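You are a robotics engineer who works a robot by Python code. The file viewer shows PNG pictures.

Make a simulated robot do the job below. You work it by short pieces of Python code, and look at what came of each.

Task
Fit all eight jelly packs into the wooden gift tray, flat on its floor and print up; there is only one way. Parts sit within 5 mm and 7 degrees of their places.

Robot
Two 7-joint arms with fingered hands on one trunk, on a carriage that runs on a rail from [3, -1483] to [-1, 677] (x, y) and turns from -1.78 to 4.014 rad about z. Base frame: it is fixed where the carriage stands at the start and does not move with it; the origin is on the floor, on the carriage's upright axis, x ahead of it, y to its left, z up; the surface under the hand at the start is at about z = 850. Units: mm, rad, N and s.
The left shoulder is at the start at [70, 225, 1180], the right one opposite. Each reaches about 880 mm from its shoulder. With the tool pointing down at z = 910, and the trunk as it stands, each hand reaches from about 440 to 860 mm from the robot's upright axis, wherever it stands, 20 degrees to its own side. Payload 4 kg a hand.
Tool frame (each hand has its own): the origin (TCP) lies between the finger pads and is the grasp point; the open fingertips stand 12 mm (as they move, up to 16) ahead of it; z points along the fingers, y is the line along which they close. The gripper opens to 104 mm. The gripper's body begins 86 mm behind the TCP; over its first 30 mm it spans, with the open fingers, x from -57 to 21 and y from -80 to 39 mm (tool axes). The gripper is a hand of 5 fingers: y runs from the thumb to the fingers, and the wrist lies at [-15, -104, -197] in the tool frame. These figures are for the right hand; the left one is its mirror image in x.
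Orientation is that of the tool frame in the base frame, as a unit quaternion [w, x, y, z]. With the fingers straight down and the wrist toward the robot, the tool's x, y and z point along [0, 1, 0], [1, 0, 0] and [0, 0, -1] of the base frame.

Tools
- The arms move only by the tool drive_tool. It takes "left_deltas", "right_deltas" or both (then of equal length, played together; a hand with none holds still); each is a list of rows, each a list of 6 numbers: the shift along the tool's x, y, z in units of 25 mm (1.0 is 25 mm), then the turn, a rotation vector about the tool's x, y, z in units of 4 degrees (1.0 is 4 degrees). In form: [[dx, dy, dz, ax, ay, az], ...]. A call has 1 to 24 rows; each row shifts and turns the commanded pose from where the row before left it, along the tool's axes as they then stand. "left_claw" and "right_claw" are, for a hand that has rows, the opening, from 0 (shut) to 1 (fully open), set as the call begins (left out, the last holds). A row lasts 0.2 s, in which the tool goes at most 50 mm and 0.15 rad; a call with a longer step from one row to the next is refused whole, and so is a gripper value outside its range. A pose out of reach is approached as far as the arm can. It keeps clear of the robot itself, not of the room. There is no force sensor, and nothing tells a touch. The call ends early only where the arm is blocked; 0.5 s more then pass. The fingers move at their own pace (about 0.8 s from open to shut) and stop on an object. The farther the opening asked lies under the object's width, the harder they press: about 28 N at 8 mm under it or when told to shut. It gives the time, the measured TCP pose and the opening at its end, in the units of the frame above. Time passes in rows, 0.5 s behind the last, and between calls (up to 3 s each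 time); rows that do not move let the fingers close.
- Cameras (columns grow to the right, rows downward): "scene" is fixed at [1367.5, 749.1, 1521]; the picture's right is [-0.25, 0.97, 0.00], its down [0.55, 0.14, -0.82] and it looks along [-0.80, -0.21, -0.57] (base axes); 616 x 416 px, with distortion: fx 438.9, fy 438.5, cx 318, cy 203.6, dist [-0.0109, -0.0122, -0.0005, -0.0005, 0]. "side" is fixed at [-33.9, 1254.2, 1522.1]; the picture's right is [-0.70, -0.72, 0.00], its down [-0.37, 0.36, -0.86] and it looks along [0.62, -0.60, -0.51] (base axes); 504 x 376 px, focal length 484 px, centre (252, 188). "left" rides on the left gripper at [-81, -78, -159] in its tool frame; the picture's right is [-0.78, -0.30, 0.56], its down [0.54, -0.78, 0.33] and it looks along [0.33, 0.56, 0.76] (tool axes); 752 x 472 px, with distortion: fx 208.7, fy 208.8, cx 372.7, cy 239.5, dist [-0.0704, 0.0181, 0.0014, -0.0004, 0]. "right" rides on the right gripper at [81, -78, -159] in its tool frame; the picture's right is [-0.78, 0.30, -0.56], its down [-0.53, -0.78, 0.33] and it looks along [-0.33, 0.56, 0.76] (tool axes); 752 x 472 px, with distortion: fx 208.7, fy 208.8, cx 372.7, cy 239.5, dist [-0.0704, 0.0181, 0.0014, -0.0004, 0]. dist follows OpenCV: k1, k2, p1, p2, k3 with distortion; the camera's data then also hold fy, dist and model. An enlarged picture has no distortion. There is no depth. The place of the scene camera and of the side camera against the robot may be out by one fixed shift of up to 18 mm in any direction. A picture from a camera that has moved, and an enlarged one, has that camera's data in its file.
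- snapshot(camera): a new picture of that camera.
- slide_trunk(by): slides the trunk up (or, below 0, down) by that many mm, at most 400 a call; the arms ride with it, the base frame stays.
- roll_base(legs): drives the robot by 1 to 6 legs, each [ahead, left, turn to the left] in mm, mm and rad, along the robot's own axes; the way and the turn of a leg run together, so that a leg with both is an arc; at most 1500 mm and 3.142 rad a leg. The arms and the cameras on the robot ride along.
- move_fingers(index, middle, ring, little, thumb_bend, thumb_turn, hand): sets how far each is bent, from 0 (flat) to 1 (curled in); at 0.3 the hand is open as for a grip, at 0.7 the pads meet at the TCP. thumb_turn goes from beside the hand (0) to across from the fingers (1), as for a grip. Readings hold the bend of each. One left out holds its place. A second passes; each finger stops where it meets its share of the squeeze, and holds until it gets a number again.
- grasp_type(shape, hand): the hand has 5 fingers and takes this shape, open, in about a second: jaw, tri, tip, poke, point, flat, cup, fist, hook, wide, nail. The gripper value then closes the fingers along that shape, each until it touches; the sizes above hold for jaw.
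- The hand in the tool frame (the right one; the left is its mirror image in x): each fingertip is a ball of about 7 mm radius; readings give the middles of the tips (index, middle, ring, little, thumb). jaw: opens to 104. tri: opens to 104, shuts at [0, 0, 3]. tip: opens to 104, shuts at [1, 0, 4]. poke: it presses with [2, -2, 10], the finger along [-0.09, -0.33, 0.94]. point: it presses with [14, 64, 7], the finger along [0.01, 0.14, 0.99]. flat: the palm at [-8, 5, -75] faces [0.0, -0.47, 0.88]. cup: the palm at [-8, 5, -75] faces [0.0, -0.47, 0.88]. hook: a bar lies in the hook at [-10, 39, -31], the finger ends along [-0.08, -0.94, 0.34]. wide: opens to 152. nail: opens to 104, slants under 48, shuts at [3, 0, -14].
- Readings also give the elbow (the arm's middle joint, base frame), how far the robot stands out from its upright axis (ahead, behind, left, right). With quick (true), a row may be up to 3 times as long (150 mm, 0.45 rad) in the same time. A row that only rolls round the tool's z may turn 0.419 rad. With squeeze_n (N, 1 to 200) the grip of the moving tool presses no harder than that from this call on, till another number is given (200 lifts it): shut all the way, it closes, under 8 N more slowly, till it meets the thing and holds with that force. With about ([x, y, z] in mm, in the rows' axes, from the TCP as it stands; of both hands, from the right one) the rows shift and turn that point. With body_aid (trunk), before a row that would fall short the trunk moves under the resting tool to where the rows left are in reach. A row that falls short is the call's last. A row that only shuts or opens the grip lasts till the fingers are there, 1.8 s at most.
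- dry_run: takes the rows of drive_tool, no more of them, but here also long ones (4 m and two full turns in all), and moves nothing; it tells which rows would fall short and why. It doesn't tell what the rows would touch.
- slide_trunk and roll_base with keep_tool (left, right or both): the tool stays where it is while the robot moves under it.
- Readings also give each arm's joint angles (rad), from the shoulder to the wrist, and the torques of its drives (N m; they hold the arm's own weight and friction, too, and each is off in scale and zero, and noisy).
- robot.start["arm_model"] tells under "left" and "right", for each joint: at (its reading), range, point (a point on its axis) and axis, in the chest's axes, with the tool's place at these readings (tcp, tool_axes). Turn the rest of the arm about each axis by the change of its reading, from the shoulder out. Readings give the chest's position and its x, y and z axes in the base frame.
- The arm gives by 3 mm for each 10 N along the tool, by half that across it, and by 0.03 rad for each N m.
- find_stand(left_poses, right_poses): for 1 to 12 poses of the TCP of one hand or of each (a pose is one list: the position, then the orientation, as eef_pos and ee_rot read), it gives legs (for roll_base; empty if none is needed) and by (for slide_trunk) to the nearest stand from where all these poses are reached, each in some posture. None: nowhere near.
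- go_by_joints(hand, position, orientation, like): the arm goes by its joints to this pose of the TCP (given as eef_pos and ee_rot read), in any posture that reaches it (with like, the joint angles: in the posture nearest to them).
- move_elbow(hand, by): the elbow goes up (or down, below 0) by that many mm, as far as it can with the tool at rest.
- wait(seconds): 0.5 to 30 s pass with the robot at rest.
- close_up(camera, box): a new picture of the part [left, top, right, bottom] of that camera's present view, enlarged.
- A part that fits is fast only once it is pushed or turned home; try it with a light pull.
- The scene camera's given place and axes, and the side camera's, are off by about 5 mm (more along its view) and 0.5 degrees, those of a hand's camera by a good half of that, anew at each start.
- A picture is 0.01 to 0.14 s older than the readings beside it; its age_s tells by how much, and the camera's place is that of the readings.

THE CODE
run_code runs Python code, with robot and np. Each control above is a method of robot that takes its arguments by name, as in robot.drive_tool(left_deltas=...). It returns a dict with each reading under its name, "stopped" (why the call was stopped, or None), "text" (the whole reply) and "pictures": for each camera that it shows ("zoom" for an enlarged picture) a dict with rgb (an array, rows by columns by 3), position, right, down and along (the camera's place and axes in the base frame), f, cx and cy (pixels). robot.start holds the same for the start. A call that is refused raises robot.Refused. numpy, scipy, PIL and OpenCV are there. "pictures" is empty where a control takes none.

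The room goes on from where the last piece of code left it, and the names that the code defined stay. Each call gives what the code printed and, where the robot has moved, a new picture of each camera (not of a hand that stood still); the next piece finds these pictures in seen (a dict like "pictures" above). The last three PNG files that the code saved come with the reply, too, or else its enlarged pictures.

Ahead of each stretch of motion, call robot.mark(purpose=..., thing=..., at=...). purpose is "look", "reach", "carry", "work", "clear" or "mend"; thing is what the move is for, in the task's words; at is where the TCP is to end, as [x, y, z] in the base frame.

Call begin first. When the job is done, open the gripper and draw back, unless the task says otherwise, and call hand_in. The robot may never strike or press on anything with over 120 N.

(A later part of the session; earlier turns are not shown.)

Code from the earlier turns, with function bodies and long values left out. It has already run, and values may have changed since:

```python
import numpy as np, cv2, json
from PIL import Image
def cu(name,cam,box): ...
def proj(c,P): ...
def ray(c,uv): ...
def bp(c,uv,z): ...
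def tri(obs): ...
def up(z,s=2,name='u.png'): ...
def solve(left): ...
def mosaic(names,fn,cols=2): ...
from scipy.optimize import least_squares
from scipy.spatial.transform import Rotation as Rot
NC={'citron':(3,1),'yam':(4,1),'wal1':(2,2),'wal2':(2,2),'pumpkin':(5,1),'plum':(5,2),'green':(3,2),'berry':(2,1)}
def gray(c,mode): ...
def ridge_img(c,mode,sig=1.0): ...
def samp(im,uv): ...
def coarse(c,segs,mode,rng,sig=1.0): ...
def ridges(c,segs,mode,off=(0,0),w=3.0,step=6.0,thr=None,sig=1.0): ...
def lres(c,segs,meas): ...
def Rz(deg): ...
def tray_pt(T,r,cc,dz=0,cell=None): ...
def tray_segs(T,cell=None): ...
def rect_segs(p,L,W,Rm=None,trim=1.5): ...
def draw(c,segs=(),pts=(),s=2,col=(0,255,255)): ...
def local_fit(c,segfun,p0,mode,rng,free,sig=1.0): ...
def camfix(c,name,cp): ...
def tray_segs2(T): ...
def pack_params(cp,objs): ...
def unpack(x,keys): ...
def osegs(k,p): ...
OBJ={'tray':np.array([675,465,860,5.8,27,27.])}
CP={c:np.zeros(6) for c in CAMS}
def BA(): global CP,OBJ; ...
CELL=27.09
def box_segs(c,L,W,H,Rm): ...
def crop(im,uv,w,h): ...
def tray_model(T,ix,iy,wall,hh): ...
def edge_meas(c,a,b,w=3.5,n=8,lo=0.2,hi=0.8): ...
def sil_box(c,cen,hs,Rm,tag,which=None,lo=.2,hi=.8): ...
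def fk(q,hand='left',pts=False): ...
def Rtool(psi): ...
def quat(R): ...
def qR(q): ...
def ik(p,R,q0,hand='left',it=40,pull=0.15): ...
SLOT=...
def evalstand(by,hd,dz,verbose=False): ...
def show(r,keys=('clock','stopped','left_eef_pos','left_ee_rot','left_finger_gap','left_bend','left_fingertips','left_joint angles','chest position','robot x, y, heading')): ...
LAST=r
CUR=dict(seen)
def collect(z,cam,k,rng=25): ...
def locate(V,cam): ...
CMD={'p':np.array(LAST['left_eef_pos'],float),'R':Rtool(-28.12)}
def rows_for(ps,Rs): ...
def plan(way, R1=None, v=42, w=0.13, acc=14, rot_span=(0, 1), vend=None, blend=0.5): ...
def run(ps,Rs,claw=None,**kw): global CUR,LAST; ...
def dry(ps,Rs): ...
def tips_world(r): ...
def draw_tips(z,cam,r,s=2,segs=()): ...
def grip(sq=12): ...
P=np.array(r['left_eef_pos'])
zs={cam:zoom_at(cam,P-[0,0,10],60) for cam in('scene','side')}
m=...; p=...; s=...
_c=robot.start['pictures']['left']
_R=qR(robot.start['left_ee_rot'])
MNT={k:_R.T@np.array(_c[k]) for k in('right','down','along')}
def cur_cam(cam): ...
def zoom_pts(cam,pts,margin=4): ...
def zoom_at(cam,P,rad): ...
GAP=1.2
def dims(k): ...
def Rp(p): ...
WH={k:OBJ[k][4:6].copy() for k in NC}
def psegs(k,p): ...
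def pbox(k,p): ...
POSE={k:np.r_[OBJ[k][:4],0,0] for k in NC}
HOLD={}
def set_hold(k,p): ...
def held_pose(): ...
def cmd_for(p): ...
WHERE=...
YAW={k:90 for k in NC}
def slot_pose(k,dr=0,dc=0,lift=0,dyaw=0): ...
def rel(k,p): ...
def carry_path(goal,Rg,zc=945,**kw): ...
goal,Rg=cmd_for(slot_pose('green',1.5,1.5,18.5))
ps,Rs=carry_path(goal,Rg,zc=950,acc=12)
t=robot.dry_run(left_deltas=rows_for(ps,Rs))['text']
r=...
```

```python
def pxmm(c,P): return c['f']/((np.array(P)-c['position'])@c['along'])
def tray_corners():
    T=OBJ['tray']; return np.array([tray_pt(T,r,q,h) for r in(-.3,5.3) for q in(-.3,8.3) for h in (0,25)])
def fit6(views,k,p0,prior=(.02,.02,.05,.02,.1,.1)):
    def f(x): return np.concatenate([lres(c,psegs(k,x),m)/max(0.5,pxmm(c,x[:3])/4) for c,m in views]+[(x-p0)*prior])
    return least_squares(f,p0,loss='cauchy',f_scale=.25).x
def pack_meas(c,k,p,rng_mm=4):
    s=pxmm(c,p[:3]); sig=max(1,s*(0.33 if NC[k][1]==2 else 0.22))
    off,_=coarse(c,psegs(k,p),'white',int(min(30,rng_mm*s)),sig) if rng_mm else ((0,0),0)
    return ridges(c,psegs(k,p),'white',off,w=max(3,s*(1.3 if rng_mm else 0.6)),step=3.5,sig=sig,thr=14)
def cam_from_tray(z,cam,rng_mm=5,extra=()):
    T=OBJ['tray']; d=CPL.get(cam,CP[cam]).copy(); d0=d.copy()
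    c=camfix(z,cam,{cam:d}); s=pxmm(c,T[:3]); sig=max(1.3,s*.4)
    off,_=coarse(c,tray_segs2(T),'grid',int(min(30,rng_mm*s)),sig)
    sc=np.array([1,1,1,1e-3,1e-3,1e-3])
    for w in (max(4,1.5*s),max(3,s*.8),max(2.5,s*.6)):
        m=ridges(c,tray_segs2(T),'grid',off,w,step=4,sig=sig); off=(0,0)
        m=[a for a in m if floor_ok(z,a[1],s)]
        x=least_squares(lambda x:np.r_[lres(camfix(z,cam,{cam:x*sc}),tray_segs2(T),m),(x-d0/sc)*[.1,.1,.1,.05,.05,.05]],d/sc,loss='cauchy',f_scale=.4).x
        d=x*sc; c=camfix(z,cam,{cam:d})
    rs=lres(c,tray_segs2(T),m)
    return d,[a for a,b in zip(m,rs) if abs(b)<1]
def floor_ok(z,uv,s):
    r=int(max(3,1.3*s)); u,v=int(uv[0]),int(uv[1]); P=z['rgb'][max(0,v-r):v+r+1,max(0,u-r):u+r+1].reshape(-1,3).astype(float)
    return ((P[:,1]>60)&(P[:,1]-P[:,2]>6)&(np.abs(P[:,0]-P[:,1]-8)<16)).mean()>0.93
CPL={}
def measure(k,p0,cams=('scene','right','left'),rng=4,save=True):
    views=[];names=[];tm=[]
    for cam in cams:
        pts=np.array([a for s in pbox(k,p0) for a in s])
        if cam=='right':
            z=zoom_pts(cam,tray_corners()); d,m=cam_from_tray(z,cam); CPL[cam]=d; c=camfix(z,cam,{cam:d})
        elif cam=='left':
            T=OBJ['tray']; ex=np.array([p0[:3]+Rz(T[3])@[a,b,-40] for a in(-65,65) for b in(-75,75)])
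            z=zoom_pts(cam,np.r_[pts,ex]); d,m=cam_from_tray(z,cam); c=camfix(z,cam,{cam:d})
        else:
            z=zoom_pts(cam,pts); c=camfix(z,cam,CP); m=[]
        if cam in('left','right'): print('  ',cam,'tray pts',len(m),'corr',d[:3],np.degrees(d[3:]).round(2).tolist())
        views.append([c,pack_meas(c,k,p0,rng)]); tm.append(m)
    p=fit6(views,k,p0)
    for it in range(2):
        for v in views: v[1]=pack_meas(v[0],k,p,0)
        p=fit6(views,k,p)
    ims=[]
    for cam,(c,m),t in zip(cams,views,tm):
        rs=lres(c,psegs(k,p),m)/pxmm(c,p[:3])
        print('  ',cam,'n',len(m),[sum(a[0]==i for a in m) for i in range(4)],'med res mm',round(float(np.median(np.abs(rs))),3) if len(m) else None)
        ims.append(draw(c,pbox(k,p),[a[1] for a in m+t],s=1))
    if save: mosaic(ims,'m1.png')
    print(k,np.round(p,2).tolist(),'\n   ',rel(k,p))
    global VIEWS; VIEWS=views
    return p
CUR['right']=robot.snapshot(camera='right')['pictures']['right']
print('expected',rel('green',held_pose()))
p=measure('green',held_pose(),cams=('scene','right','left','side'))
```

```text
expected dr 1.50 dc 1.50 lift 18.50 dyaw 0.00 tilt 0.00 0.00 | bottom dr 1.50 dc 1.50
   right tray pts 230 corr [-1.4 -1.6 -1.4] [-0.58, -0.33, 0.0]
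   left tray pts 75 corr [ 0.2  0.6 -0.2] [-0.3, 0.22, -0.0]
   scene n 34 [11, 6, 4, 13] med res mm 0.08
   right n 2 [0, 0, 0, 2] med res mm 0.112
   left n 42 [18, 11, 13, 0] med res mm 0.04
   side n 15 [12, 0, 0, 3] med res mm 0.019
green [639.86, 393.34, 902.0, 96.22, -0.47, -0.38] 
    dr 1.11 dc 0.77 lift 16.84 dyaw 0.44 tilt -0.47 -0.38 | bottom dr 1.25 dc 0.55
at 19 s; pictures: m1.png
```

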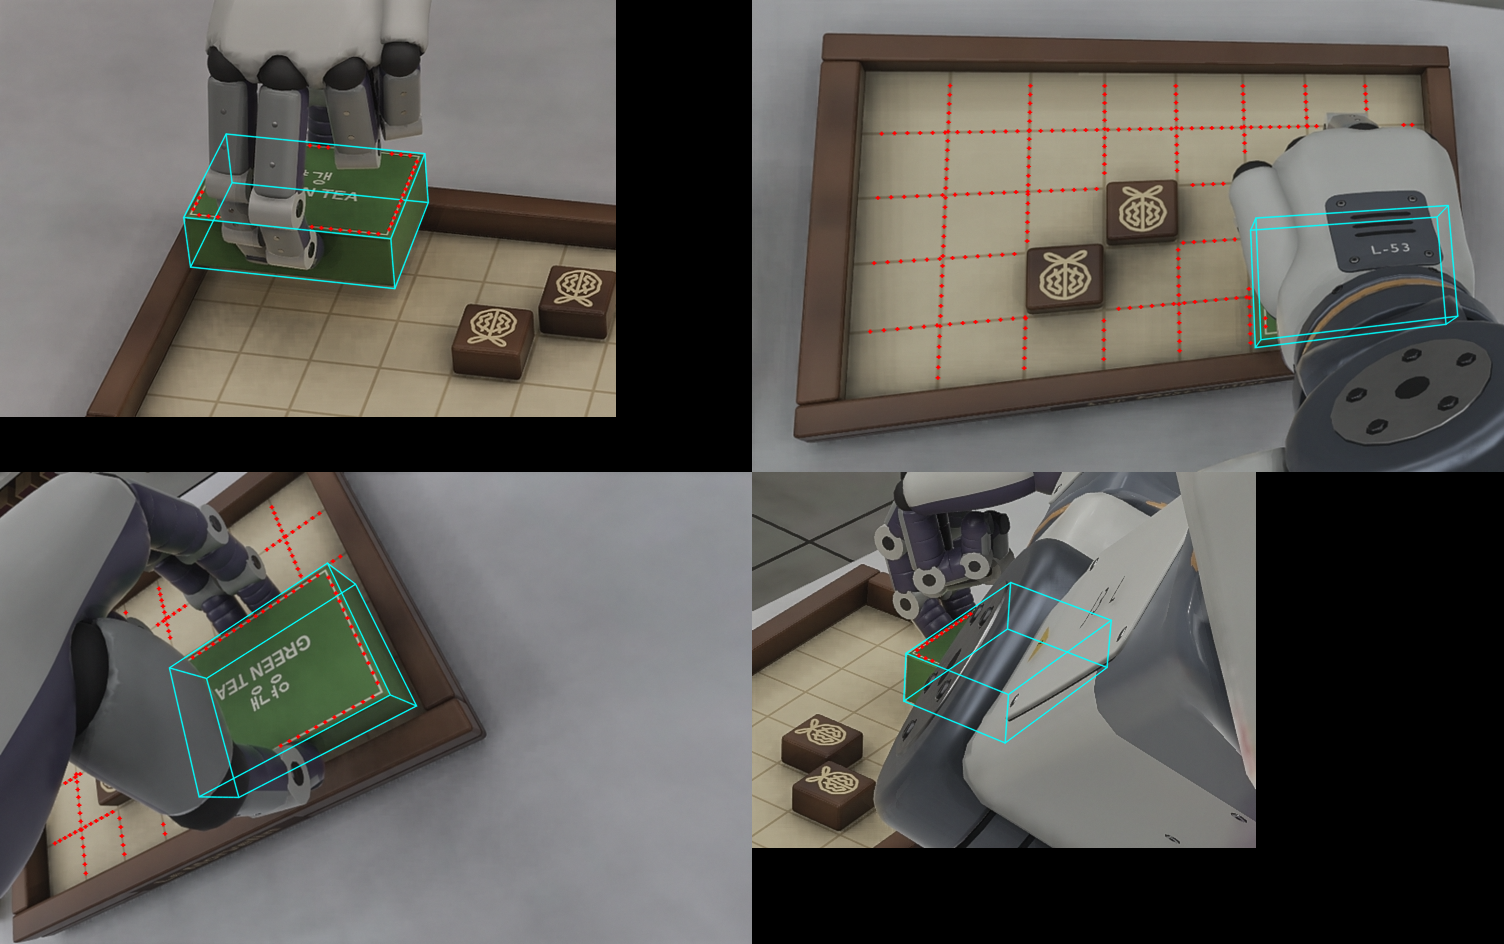

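```python
def go_pack(k,seq,**kw):
    ps=[];Rs=[]
    for s in seq:
        a,b=cmd_for(slot_pose(k,*s)); ps.append(a);Rs.append(b)
    return run(ps,Rs,**kw)
set_hold('green',p)
r=go_pack('green',[(1.0,0.8,14.5),(0.9,0.8,11),(0.6,0.6,7),(0.2,0.2,3.5),(-0.2,-0.2,1.2)])
p=measure('green',held_pose(),cams=('scene','left','side'))
```

```text
t 20.0 stop None rows 5 pos [640.4, 393.4, 888.3] err [-0.5  0.2  0.5] rot err [-0.09, 0.05, -0.12] gap 45.3
   tips [[-8.5, 27.6, 3.1], [8.0, 27.5, 4.2], [-0.7, -35.2, 3.1]] q [0.834, -0.017, -0.784, 0.951, -0.065, -1.405, 1.255] chest [-0.5, 656.3, 1305.4]
   left tray pts 84 corr [ 1.5 -0.3  1.2] [-0.32, 0.2, -0.11]
   scene n 33 [10, 6, 4, 13] med res mm 0.042
   left n 41 [18, 10, 13, 0] med res mm 0.031
   side n 2 [2, 0, 0, 0] med res mm 0.433
green [639.05, 393.08, 887.01, 96.22, -0.2, 0.08] 
    dr 0.27 dc 0.59 lift 1.86 dyaw 0.44 tilt -0.20 0.08 | bottom dr 0.23 dc 0.51
at 20 s; pictures: scene, left, side, m1.png
```

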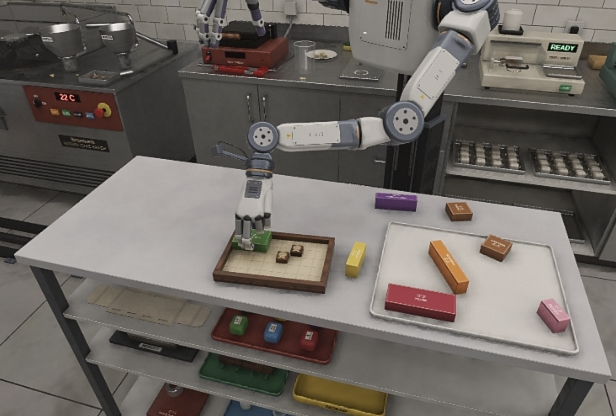

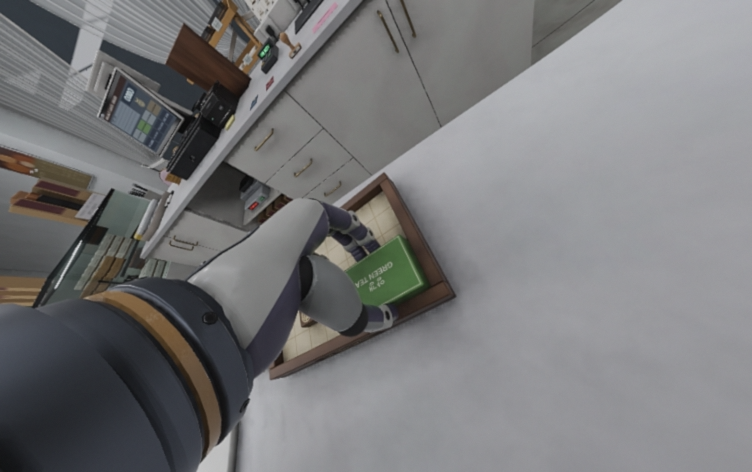

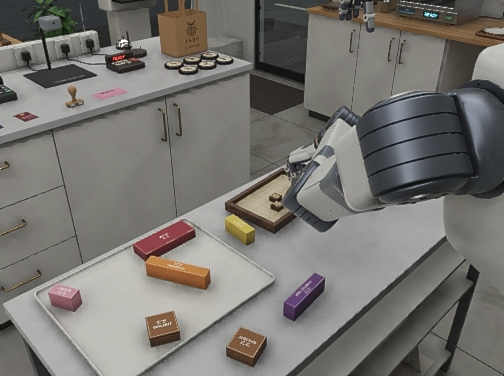

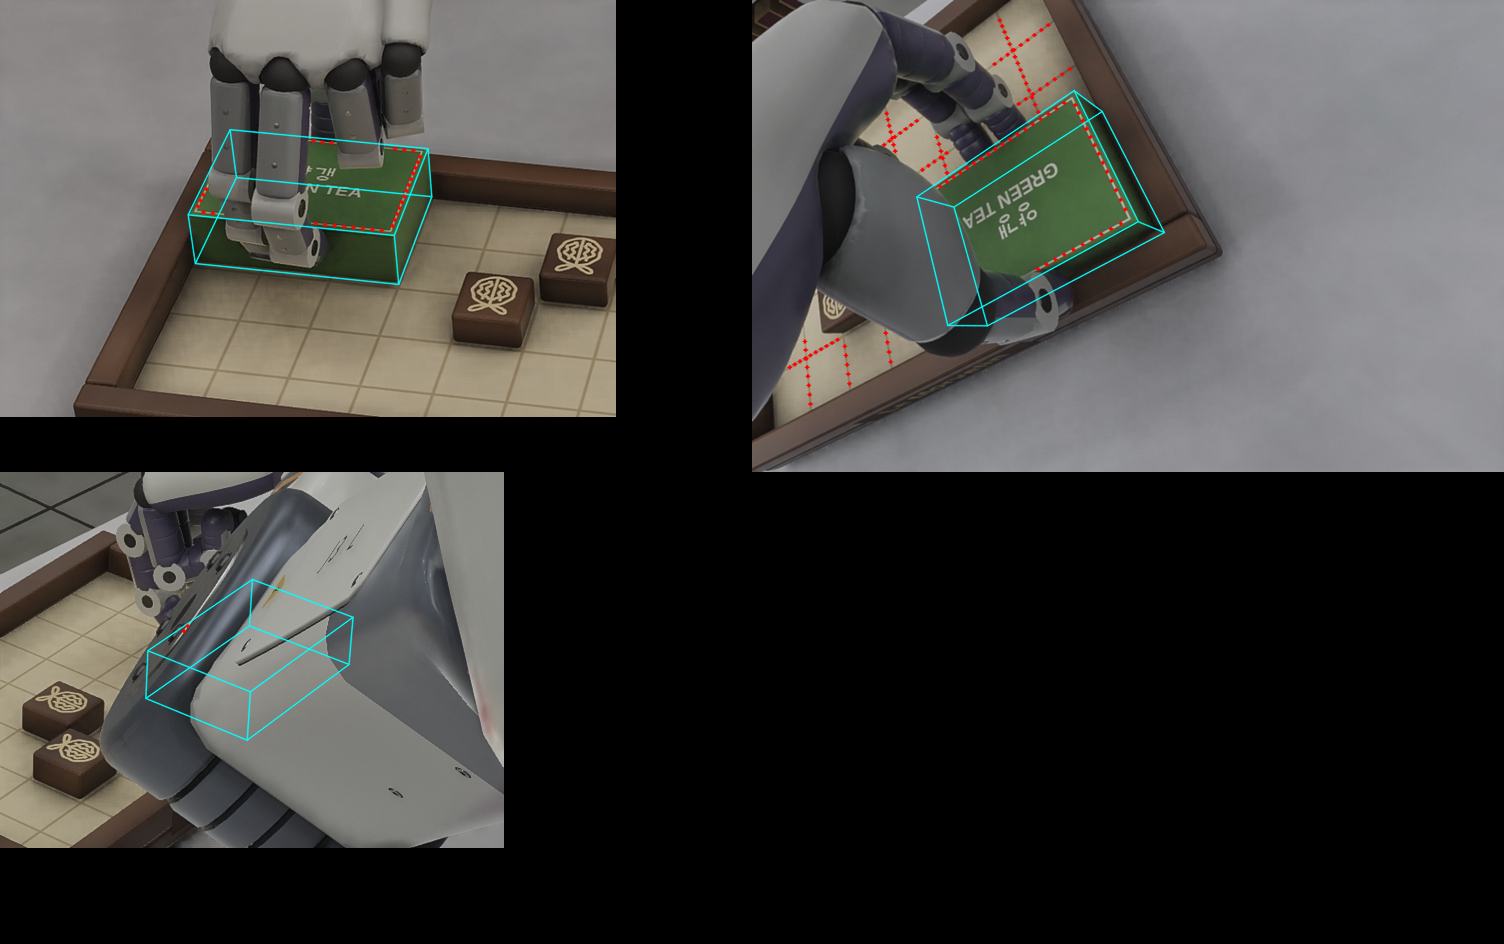

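```python
def tray_now(cams=('scene','side'),update=False):
    T=OBJ['tray'].copy(); V=[]
    for cam in cams:
        z=zoom_pts(cam,tray_corners()); c=camfix(z,cam,CP); s=pxmm(c,T[:3])
        off,_=coarse(c,tray_segs2(T),'grid',8,1.3)
        m=ridges(c,tray_segs2(T),'grid',off,3,step=4,sig=1.3); m=[a for a in m if floor_ok(z,a[1],s)]; V.append((c,m))
    def f(x):
        q=T.copy();q[[0,1,3]]+=x; return np.concatenate([lres(c,tray_segs2(q),m) for c,m in V]+[x*.01])
    x=least_squares(f,np.zeros(3),loss='cauchy',f_scale=.3).x
    print('tray moved',x.round(2).tolist(),[len(m) for c,m in V])
    if update: OBJ['tray'][[0,1,3]]+=x
    return x
tray_now()
tw=tips_world(LAST)
z=zoom_at('left',tw[4]-[0,0,6],25); Image.fromarray(z['rgb']).save('m1.png')
z=zoom_at('left',tray_pt(OBJ['tray'],0.5,0.3,14),25); Image.fromarray(draw(camfix(z,'left',CP),s=1)).save('m2.png')
```

```text
tray moved [-0.01, 0.04, -0.02] [263, 207]
at 20 s; pictures: m1.png, m2.png
```

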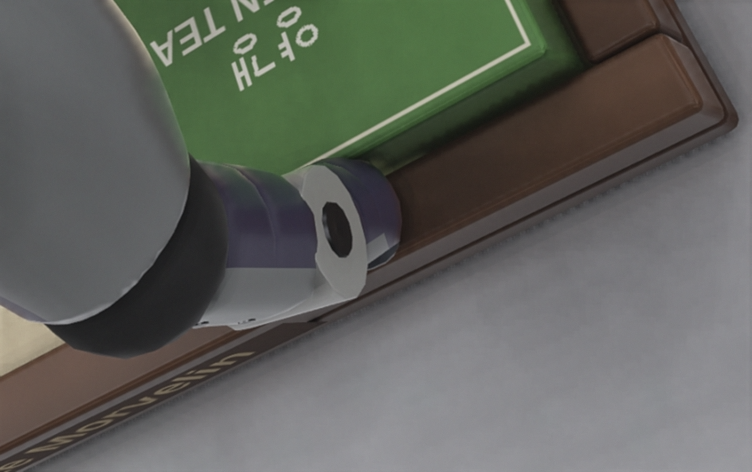

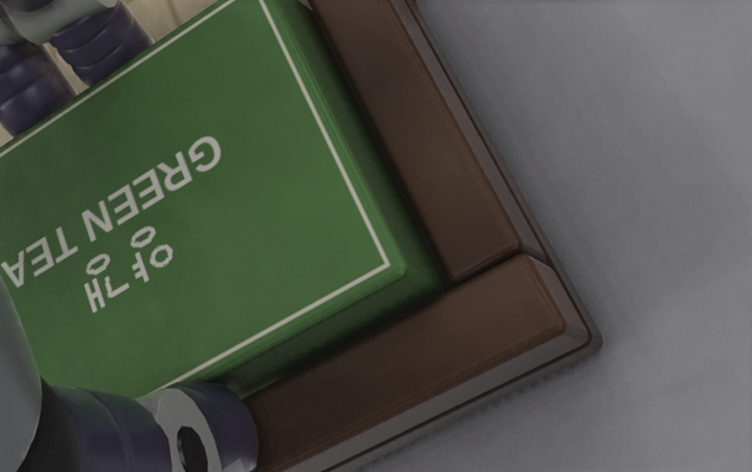

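```python
set_hold('green',p)
r=go_pack('green',[(-0.1,0.0,1.8),(-0.4,-0.5,1.4)])
p=measure('green',held_pose(),cams=('scene','left'))
def release(k,claw):
    robot.mark(purpose='clear',thing=NAME[k],at=[float(x) for x in CMD['p']+[0,0,50]])
    return run([CMD['p']],[CMD['R']],claw=claw)
NAME={'green':'green tea jelly pack','plum':'plum jelly pack','berry':'berry jelly pack','yam':'purple yam jelly pack','pumpkin':'pumpkin jelly pack','citron':'citron jelly pack','wal1':'walnut jelly pack','wal2':'walnut jelly pack'}
r=release('green',0.60)
p=measure('green',slot_pose('green'),cams=('scene','left')); tray_now()
```

```text
t 20.6 stop None rows 2 pos [640.2, 392.7, 887.7] err [-0.1  0.7  0.3] rot err [0.11, 0.23, -0.01] gap 45.3
   tips [[-8.5, 27.6, 3.1], [8.0, 27.5, 4.2], [-0.7, -35.2, 3.1]] q [0.838, -0.023, -0.785, 0.944, -0.063, -1.405, 1.244] chest [-0.2, 656.2, 1305.3]
   left tray pts 84 corr [0.8 0.2 0.4] [-0.35, 0.29, -0.02]
   scene n 32 [10, 6, 3, 13] med res mm 0.059
   left n 41 [18, 10, 13, 0] med res mm 0.031
green [638.68, 392.16, 886.95, 95.9, 0.19, 0.2] 
    dr -0.19 dc -0.28 lift 1.80 dyaw 0.13 tilt 0.19 0.20 | bottom dr -0.26 dc -0.20
t 22.0 stop None rows 1 pos [639.3, 393.6, 887.2] err [-1.   1.6 -0.2] rot err [0.11, 0.23, -0.01] gap 63.8
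   tips [[-8.8, 38.5, 4.3], [7.9, 37.7, 4.1], [-0.7, -40.0, 3.1]] q [0.836, -0.023, -0.787, 0.946, -0.065, -1.407, 1.246] chest [-0.4, 656.2, 1305.3]
   left tray pts 80 corr [ 1.  -0.2  0.7] [-0.34, 0.32, -0.03]
   scene n 31 [11, 5, 2, 13] med res mm 0.023
   left n 44 [18, 13, 13, 0] med res mm 0.022
green [638.62, 392.15, 885.09, 95.81, -0.02, 0.1] 
    dr -0.25 dc -0.29 lift -0.06 dyaw 0.04 tilt -0.02 0.10 | bottom dr -0.29 dc -0.29
tray moved [-0.02, 0.04, -0.02] [264, 207]
at 22 s; pictures: scene, left, side, m1.png
```

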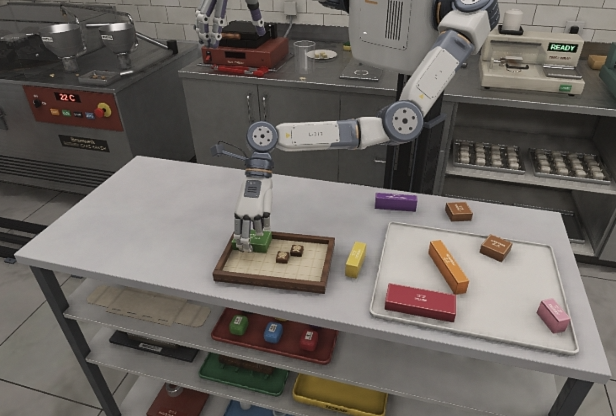

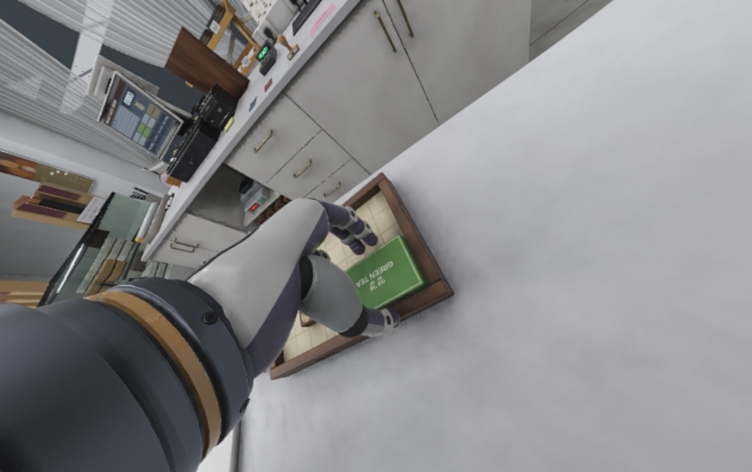

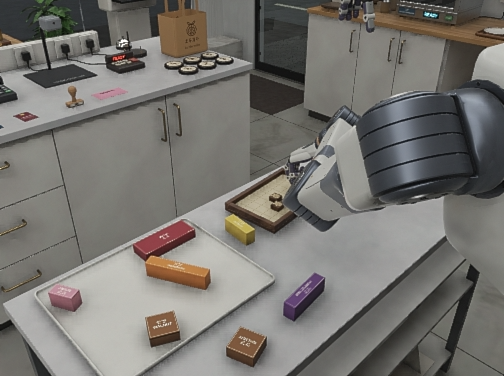

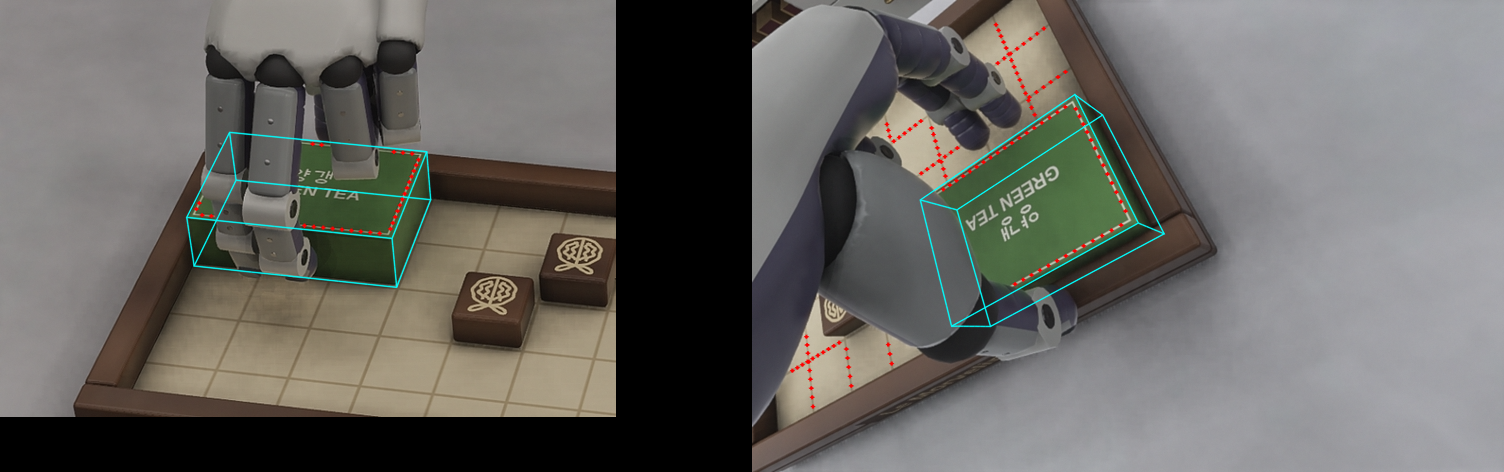

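```python
POSE['green']=p
def pick_cmd(k,psi,dz=0.7,shift=0):
    p=POSE[k]; R=Rtool(psi+0.4)
    return p[:3]+[1.0,0.3,dz]+R[:,1]*0.5+R[:,0]*shift,R
def reach(k,psi,claw,dz=0.7,shift=0,zc=940,**kw):
    goal,Rg=pick_cmd(k,psi,dz,shift); ps,Rs=carry_path(goal,Rg,zc=zc,acc=12)
    t=robot.dry_run(left_deltas=rows_for(ps,Rs))['text']
    if not t.startswith('every row'): print(t); return None
    robot.mark(purpose='reach',thing=NAME[k],at=[float(x) for x in goal])
    return run(ps,Rs,claw=claw,**kw)
def measure_free(k,cams=('scene','side')):
    p0=POSE[k]; views=[]
    for cam in cams:
        z=zoom_pts(cam,np.array([a for s in pbox(k,p0) for a in s])); c=camfix(z,cam,CP); views.append([c,pack_meas(c,k,p0,3)])
    p=fit6(views,k,p0,prior=(.05,.05,.5,.05,.3,.3))
    for it in range(2):
        for v in views: v[1]=pack_meas(v[0],k,p,0)
        p=fit6(views,k,p,prior=(.05,.05,.5,.05,.3,.3))
    print(k,'moved',np.round(p-p0,2).tolist(),[len(v[1]) for v in views])
    z=zoom_pts('left',np.array([a for s in pbox(k,p0) for a in s]),25)
    mosaic([draw(c,pbox(k,p),[a[1] for a in m],s=1) for c,m in views]+[z['rgb']],'m1.png')
    return p
r=reach('wal2',POSE['wal2'][3],0.64)
if r is not None and r['stopped'] is None:
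    r=grip(12); p=measure_free('wal2')
```

```text
t 26.6 stop None rows 20 pos [513.7, 938.5, 877.6] err [-1.  -0.4 -0.1] rot err [0.0, 0.0, -0.2] gap 67.3
   tips [[-9.0, 39.8, 4.6], [7.7, 40.1, 4.0], [-0.3, -40.8, 3.0]] q [0.199, 1.761, -1.255, 2.005, -0.429, -0.321, 2.087] chest [-1.4, 656.6, 1305.7]
t 28.0 stop None rows 1 pos [513.6, 938.5, 877.8] err [-1.1 -0.4  0.1] rot err [0.1, 0.06, -0.04] gap 47.4
   tips [[-8.2, 28.7, 2.8], [9.2, 28.7, 4.3], [0.3, -34.7, 3.0]] q [0.199, 1.763, -1.255, 2.005, -0.428, -0.321, 2.086] chest [-1.5, 656.5, 1305.7]
wal2 moved [-0.31, 0.17, -0.03, 0.35, 0.0, -0.01] [15, 38]
at 28 s; pictures: scene, left, side, m1.png
```

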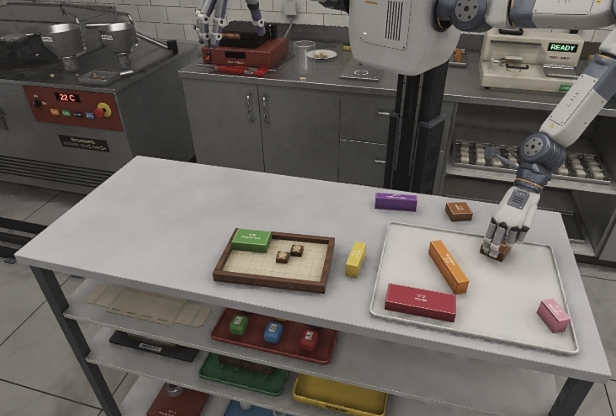

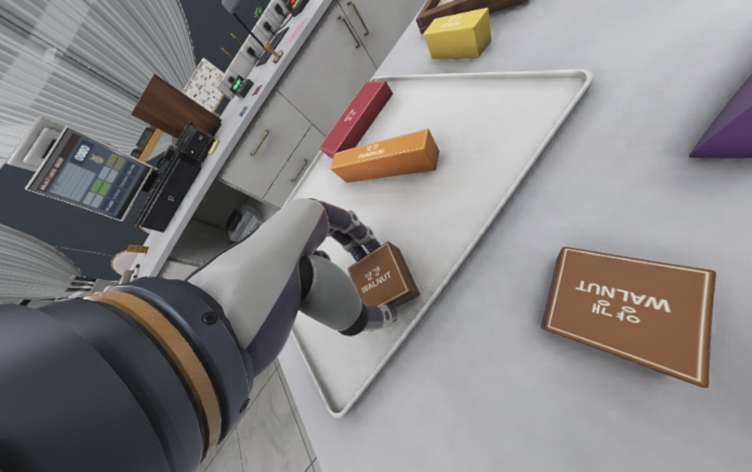

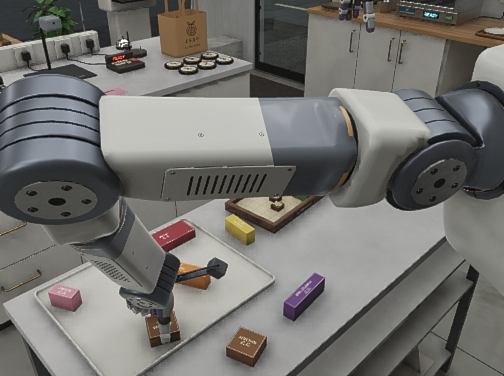

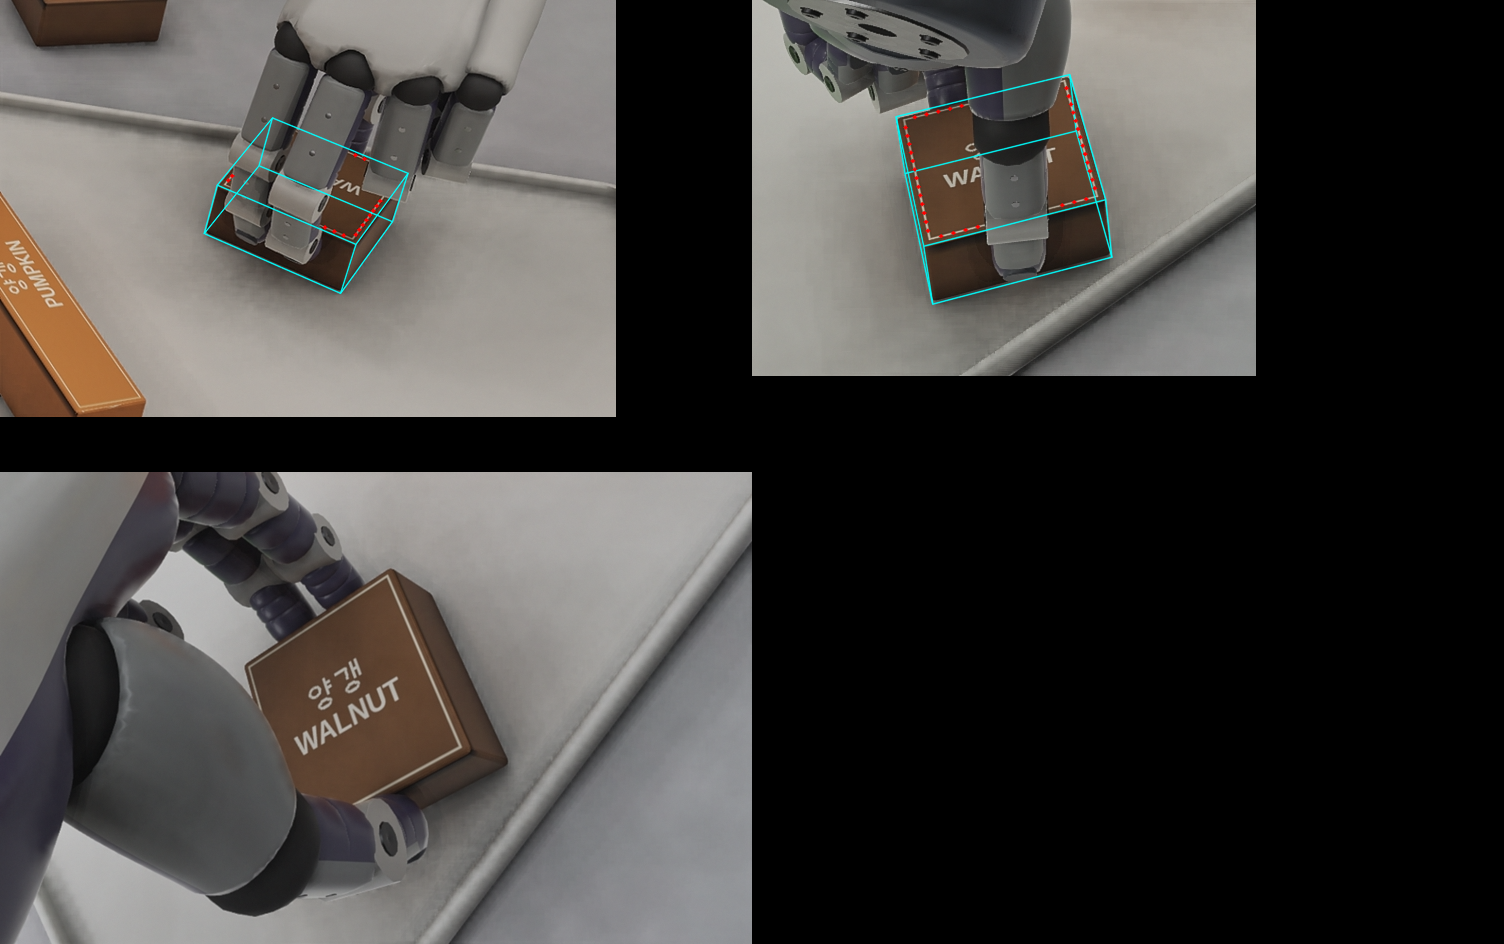

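```python
YAW['wal2']=0
def carry(k,hover,zc=945):
    goal,Rg=cmd_for(slot_pose(k,*hover)); ps,Rs=carry_path(goal,Rg,zc=zc,acc=12)
    t=robot.dry_run(left_deltas=rows_for(ps,Rs))['text']
    if not t.startswith('every row'): print(t); return None
    robot.mark(purpose='carry',thing=NAME[k],at=[float(x) for x in cmd_for(slot_pose(k))[0]])
    return run(ps,Rs)
set_hold('wal2',p)
r=carry('wal2',(-1.2,-1.0,19))
if r is not None: p=measure('wal2',held_pose(),cams=('scene','right','left','side'))
```

```text
t 32.2 stop None rows 17 pos [705.8, 549.5, 904.4] err [ 0.6  0.9 -0.5] rot err [-0.07, -0.09, 0.02] gap 45.0
   tips [[-8.3, 27.9, 3.4], [9.3, 28.1, 4.1], [-0.5, -33.6, 3.0]] q [0.737, 0.389, -0.735, 1.304, 0.143, -1.401, 1.134] chest [-1.7, 655.1, 1306.7]
   right tray pts 164 corr [-2.6 -5.1 -2.4] [-0.81, -0.21, -0.22]
   left tray pts 216 corr [0.5 0.2 0.1] [-0.3, 0.31, -0.19]
   scene n 14 [1, 8, 1, 4] med res mm 0.03
   right n 20 [12, 0, 6, 2] med res mm 0.102
   left n 37 [13, 3, 8, 13] med res mm 0.03
   side n 0 [0, 0, 0, 0] med res mm None
wal2 [704.08, 547.91, 904.31, 5.93, 0.56, 0.54] 
    dr -0.72 dc -0.90 lift 19.15 dyaw 0.15 tilt 0.56 0.54 | bottom dr -0.92 dc -0.64
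at 32 s; pictures: scene, left, side, m1.png
```

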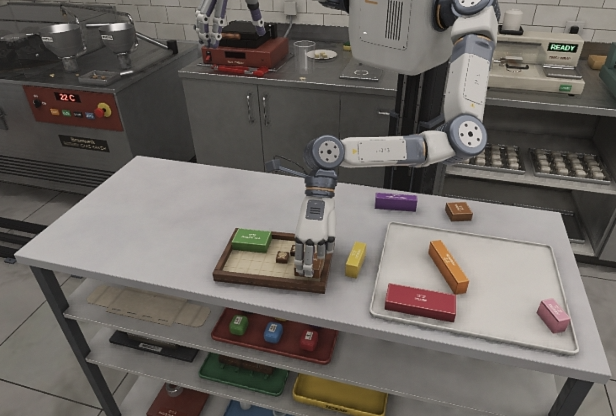

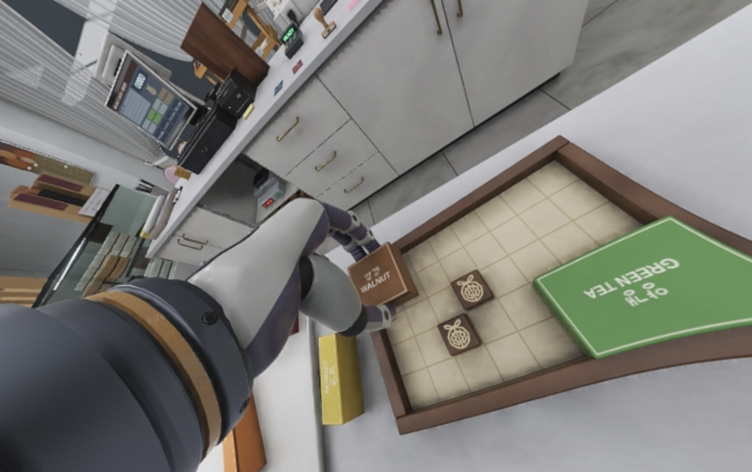

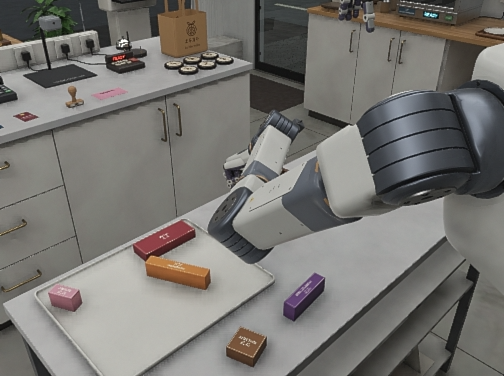

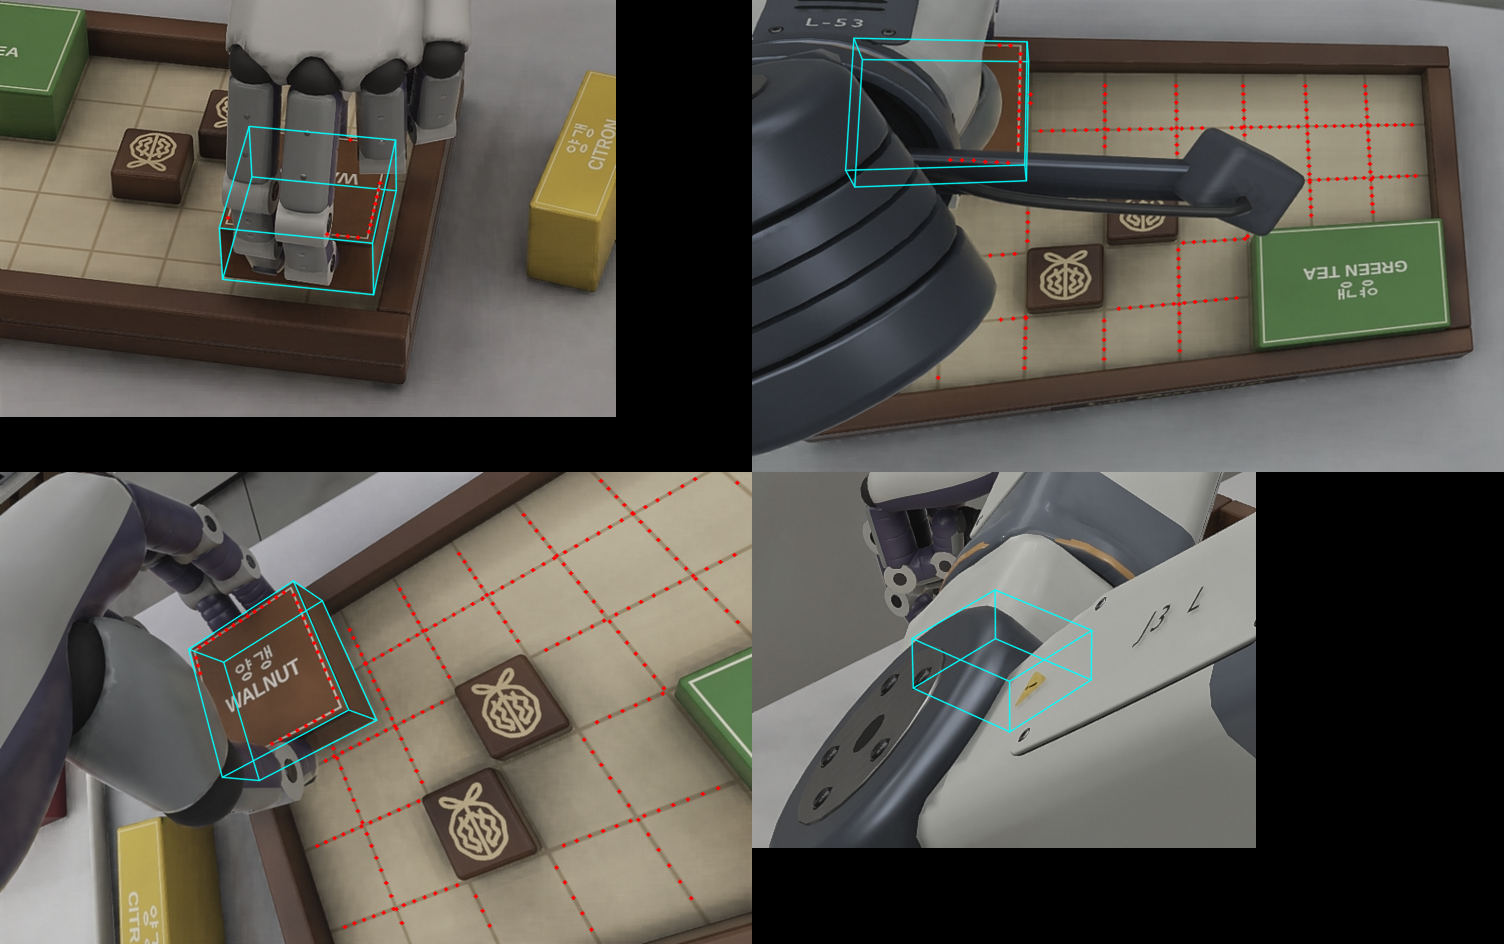

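```python
set_hold('wal2',p)
r=go_pack('wal2',[(-0.7,-0.8,16),(-0.7,-0.7,11.5),(-0.4,-0.4,7),(0.0,0.0,3.2),(0.35,0.35,0.9)])
p=measure('wal2',held_pose(),cams=('scene','left'))
```

```text
t 33.3 stop None rows 5 pos [705.8, 549.9, 888.4] err [-0.3 -0.   1.8] rot err [0.12, -0.14, 0.09] gap 45.2
   tips [[-8.3, 27.9, 3.4], [9.3, 28.1, 4.1], [-0.5, -33.6, 3.0]] q [0.714, 0.384, -0.738, 1.278, 0.12, -1.353, 1.152] chest [-1.8, 655.1, 1306.7]
   left tray pts 188 corr [-0.5  0.3  1. ] [-0.35, 0.49, -0.05]
   scene n 13 [1, 8, 1, 3] med res mm 0.032
   left n 37 [13, 3, 8, 13] med res mm 0.006
wal2 [704.8, 549.17, 887.14, 5.82, -0.18, -0.08] 
    dr 0.12 dc 0.28 lift 1.99 dyaw 0.05 tilt -0.18 -0.08 | bottom dr 0.15 dc 0.20
at 33 s; pictures: scene, left, side, m1.png
```

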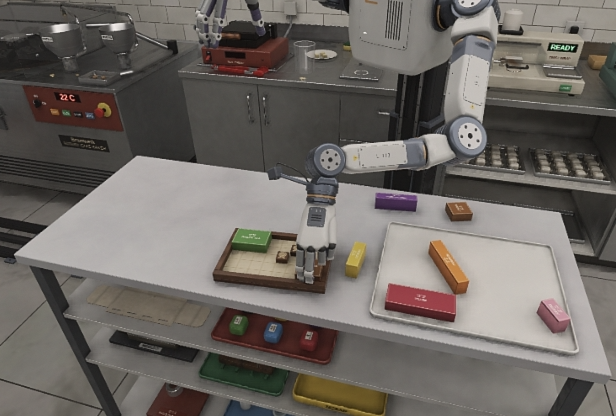

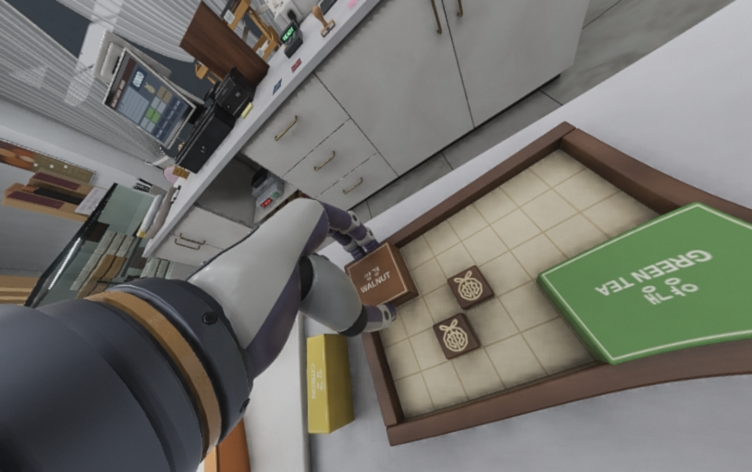

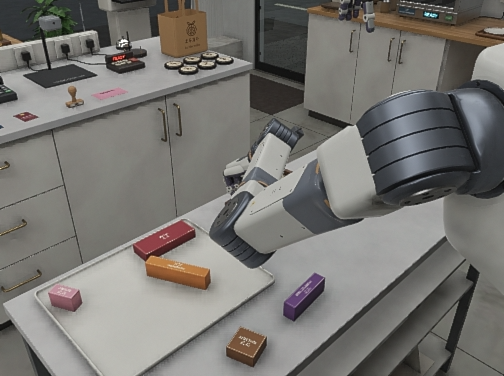

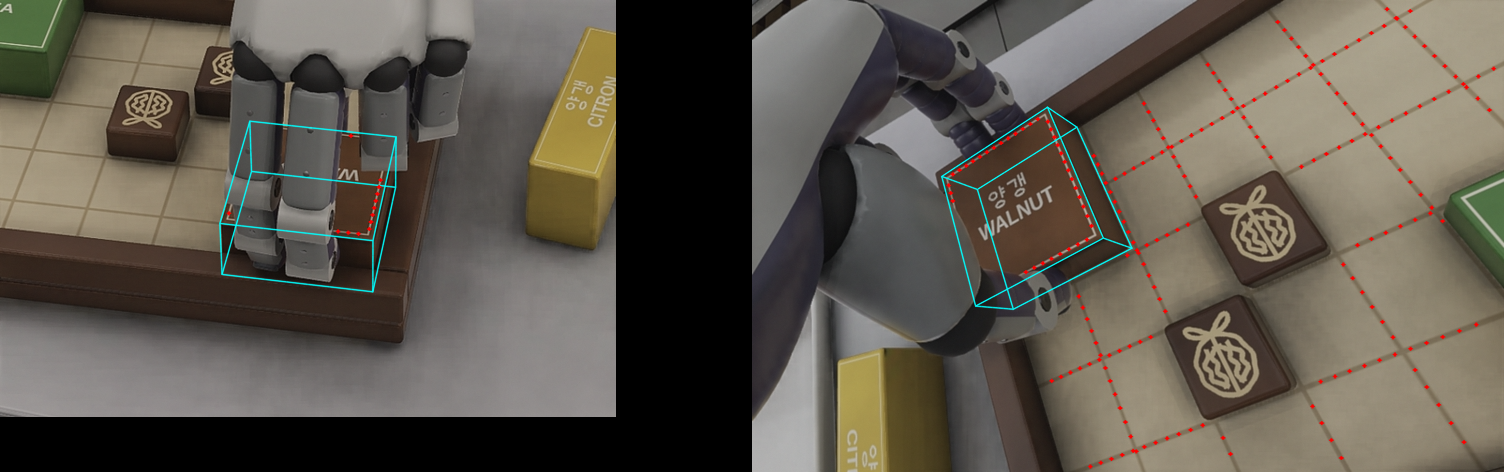

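```python
r=release('wal2',0.60)
p=measure('wal2',slot_pose('wal2'),cams=('scene','left')); POSE['wal2']=p
if abs(p[2]-slot_pose('wal2')[2])<0.6:
    r=reach('wal1',POSE['wal1'][3]-180,0.64,dz=1.2)
    if r is not None and r['stopped'] is None:
        r=grip(12); p=measure_free('wal1')
```

```text
t 34.7 stop None rows 1 pos [705.5, 550.6, 886.7] err [-0.6  0.7  0.1] rot err [0.2, -0.05, 0.09] gap 64.3
   tips [[-9.1, 39.1, 3.8], [8.8, 38.9, 4.1], [1.1, -39.9, 3.2]] q [0.712, 0.384, -0.738, 1.276, 0.12, -1.349, 1.152] chest [-2.1, 655.1, 1306.7]
   left tray pts 172 corr [ 0.1 -1.5  1.3] [-0.49, 0.52, -0.1]
   scene n 12 [1, 7, 1, 3] med res mm 0.029
   left n 39 [13, 4, 9, 13] med res mm 0.007
wal2 [703.41, 548.98, 884.48, 5.88, -0.16, 0.21] 
    dr -1.28 dc 0.23 lift -0.67 dyaw 0.10 tilt -0.16 0.21 | bottom dr -1.38 dc 0.17
at 35 s; pictures: scene, left, side, m1.png
```

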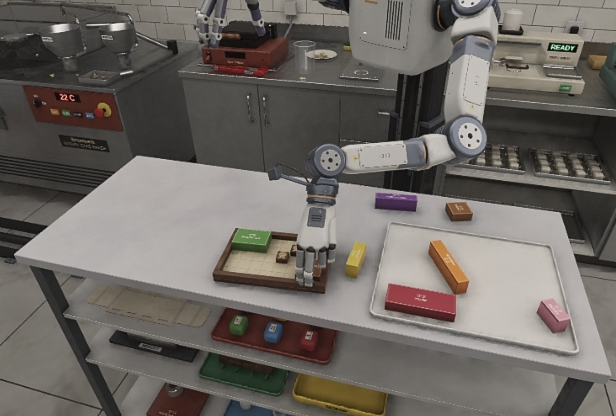

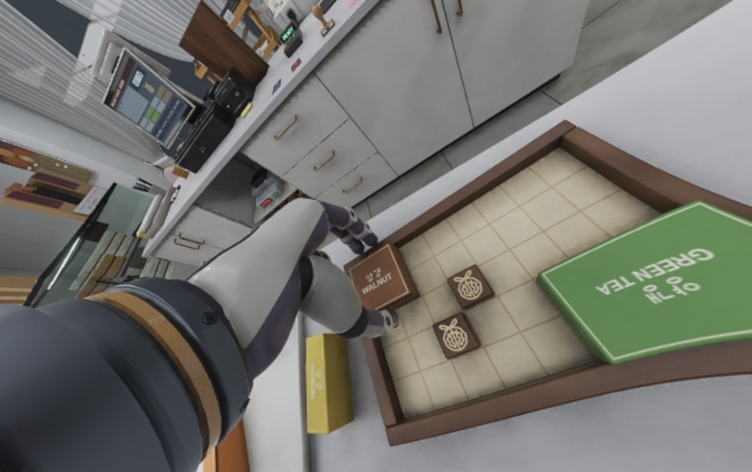

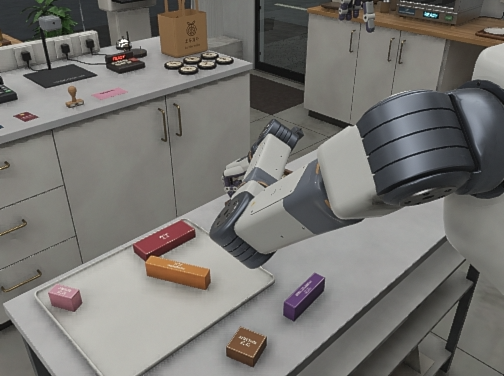

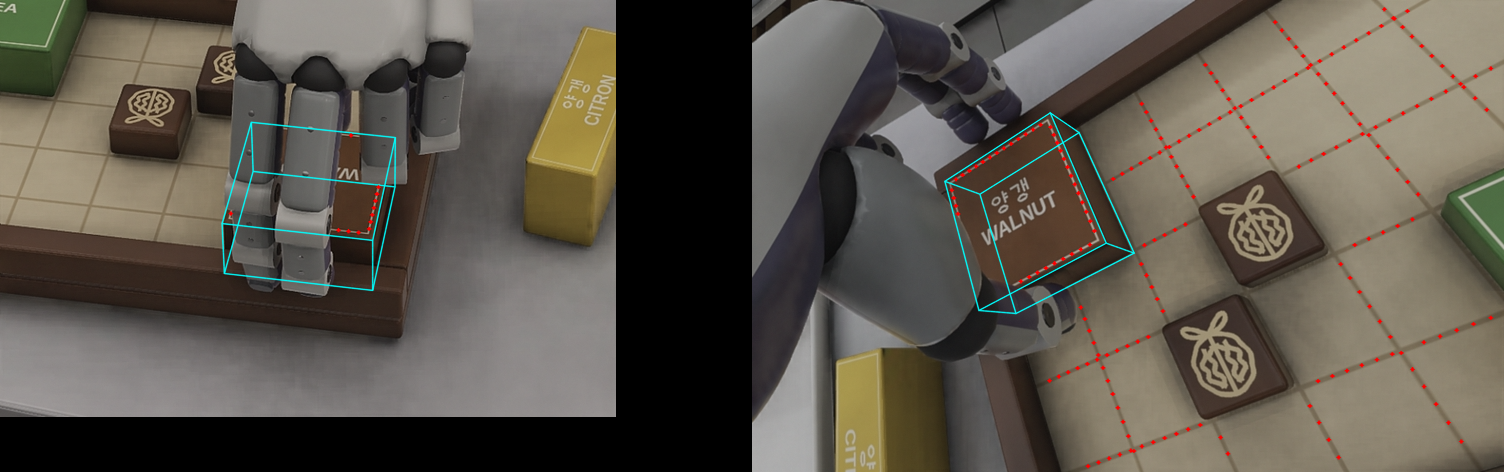

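```python
x=tray_now(cams=('scene',),update=True)
x=tray_now(cams=('scene',),update=True)
p=measure('wal2',slot_pose('wal2'),cams=('scene','left')); POSE['wal2']=p
print(rel('green',measure_free('green',cams=('scene',))))
```

```text
tray moved [-0.01, 0.04, -0.02] [158]
tray moved [-0.0, -0.0, -0.0] [157]
   left tray pts 176 corr [ 0.  -1.4  1.3] [-0.46, 0.52, -0.09]
   scene n 11 [1, 6, 1, 3] med res mm 0.032
   left n 39 [13, 4, 9, 13] med res mm 0.005
wal2 [703.39, 548.98, 884.55, 5.86, -0.16, 0.24] 
    dr -1.32 dc 0.21 lift -0.60 dyaw 0.11 tilt -0.16 0.24 | bottom dr -1.42 dc 0.15
green moved [-0.14, -0.03, -0.1, -0.07, 0.02, -0.1] [66]
dr -0.36 dc -0.37 lift -0.16 dyaw -0.01 tilt -0.00 0.00 | bottom dr -0.36 dc -0.37
at 35 s; pictures: m1.png
```

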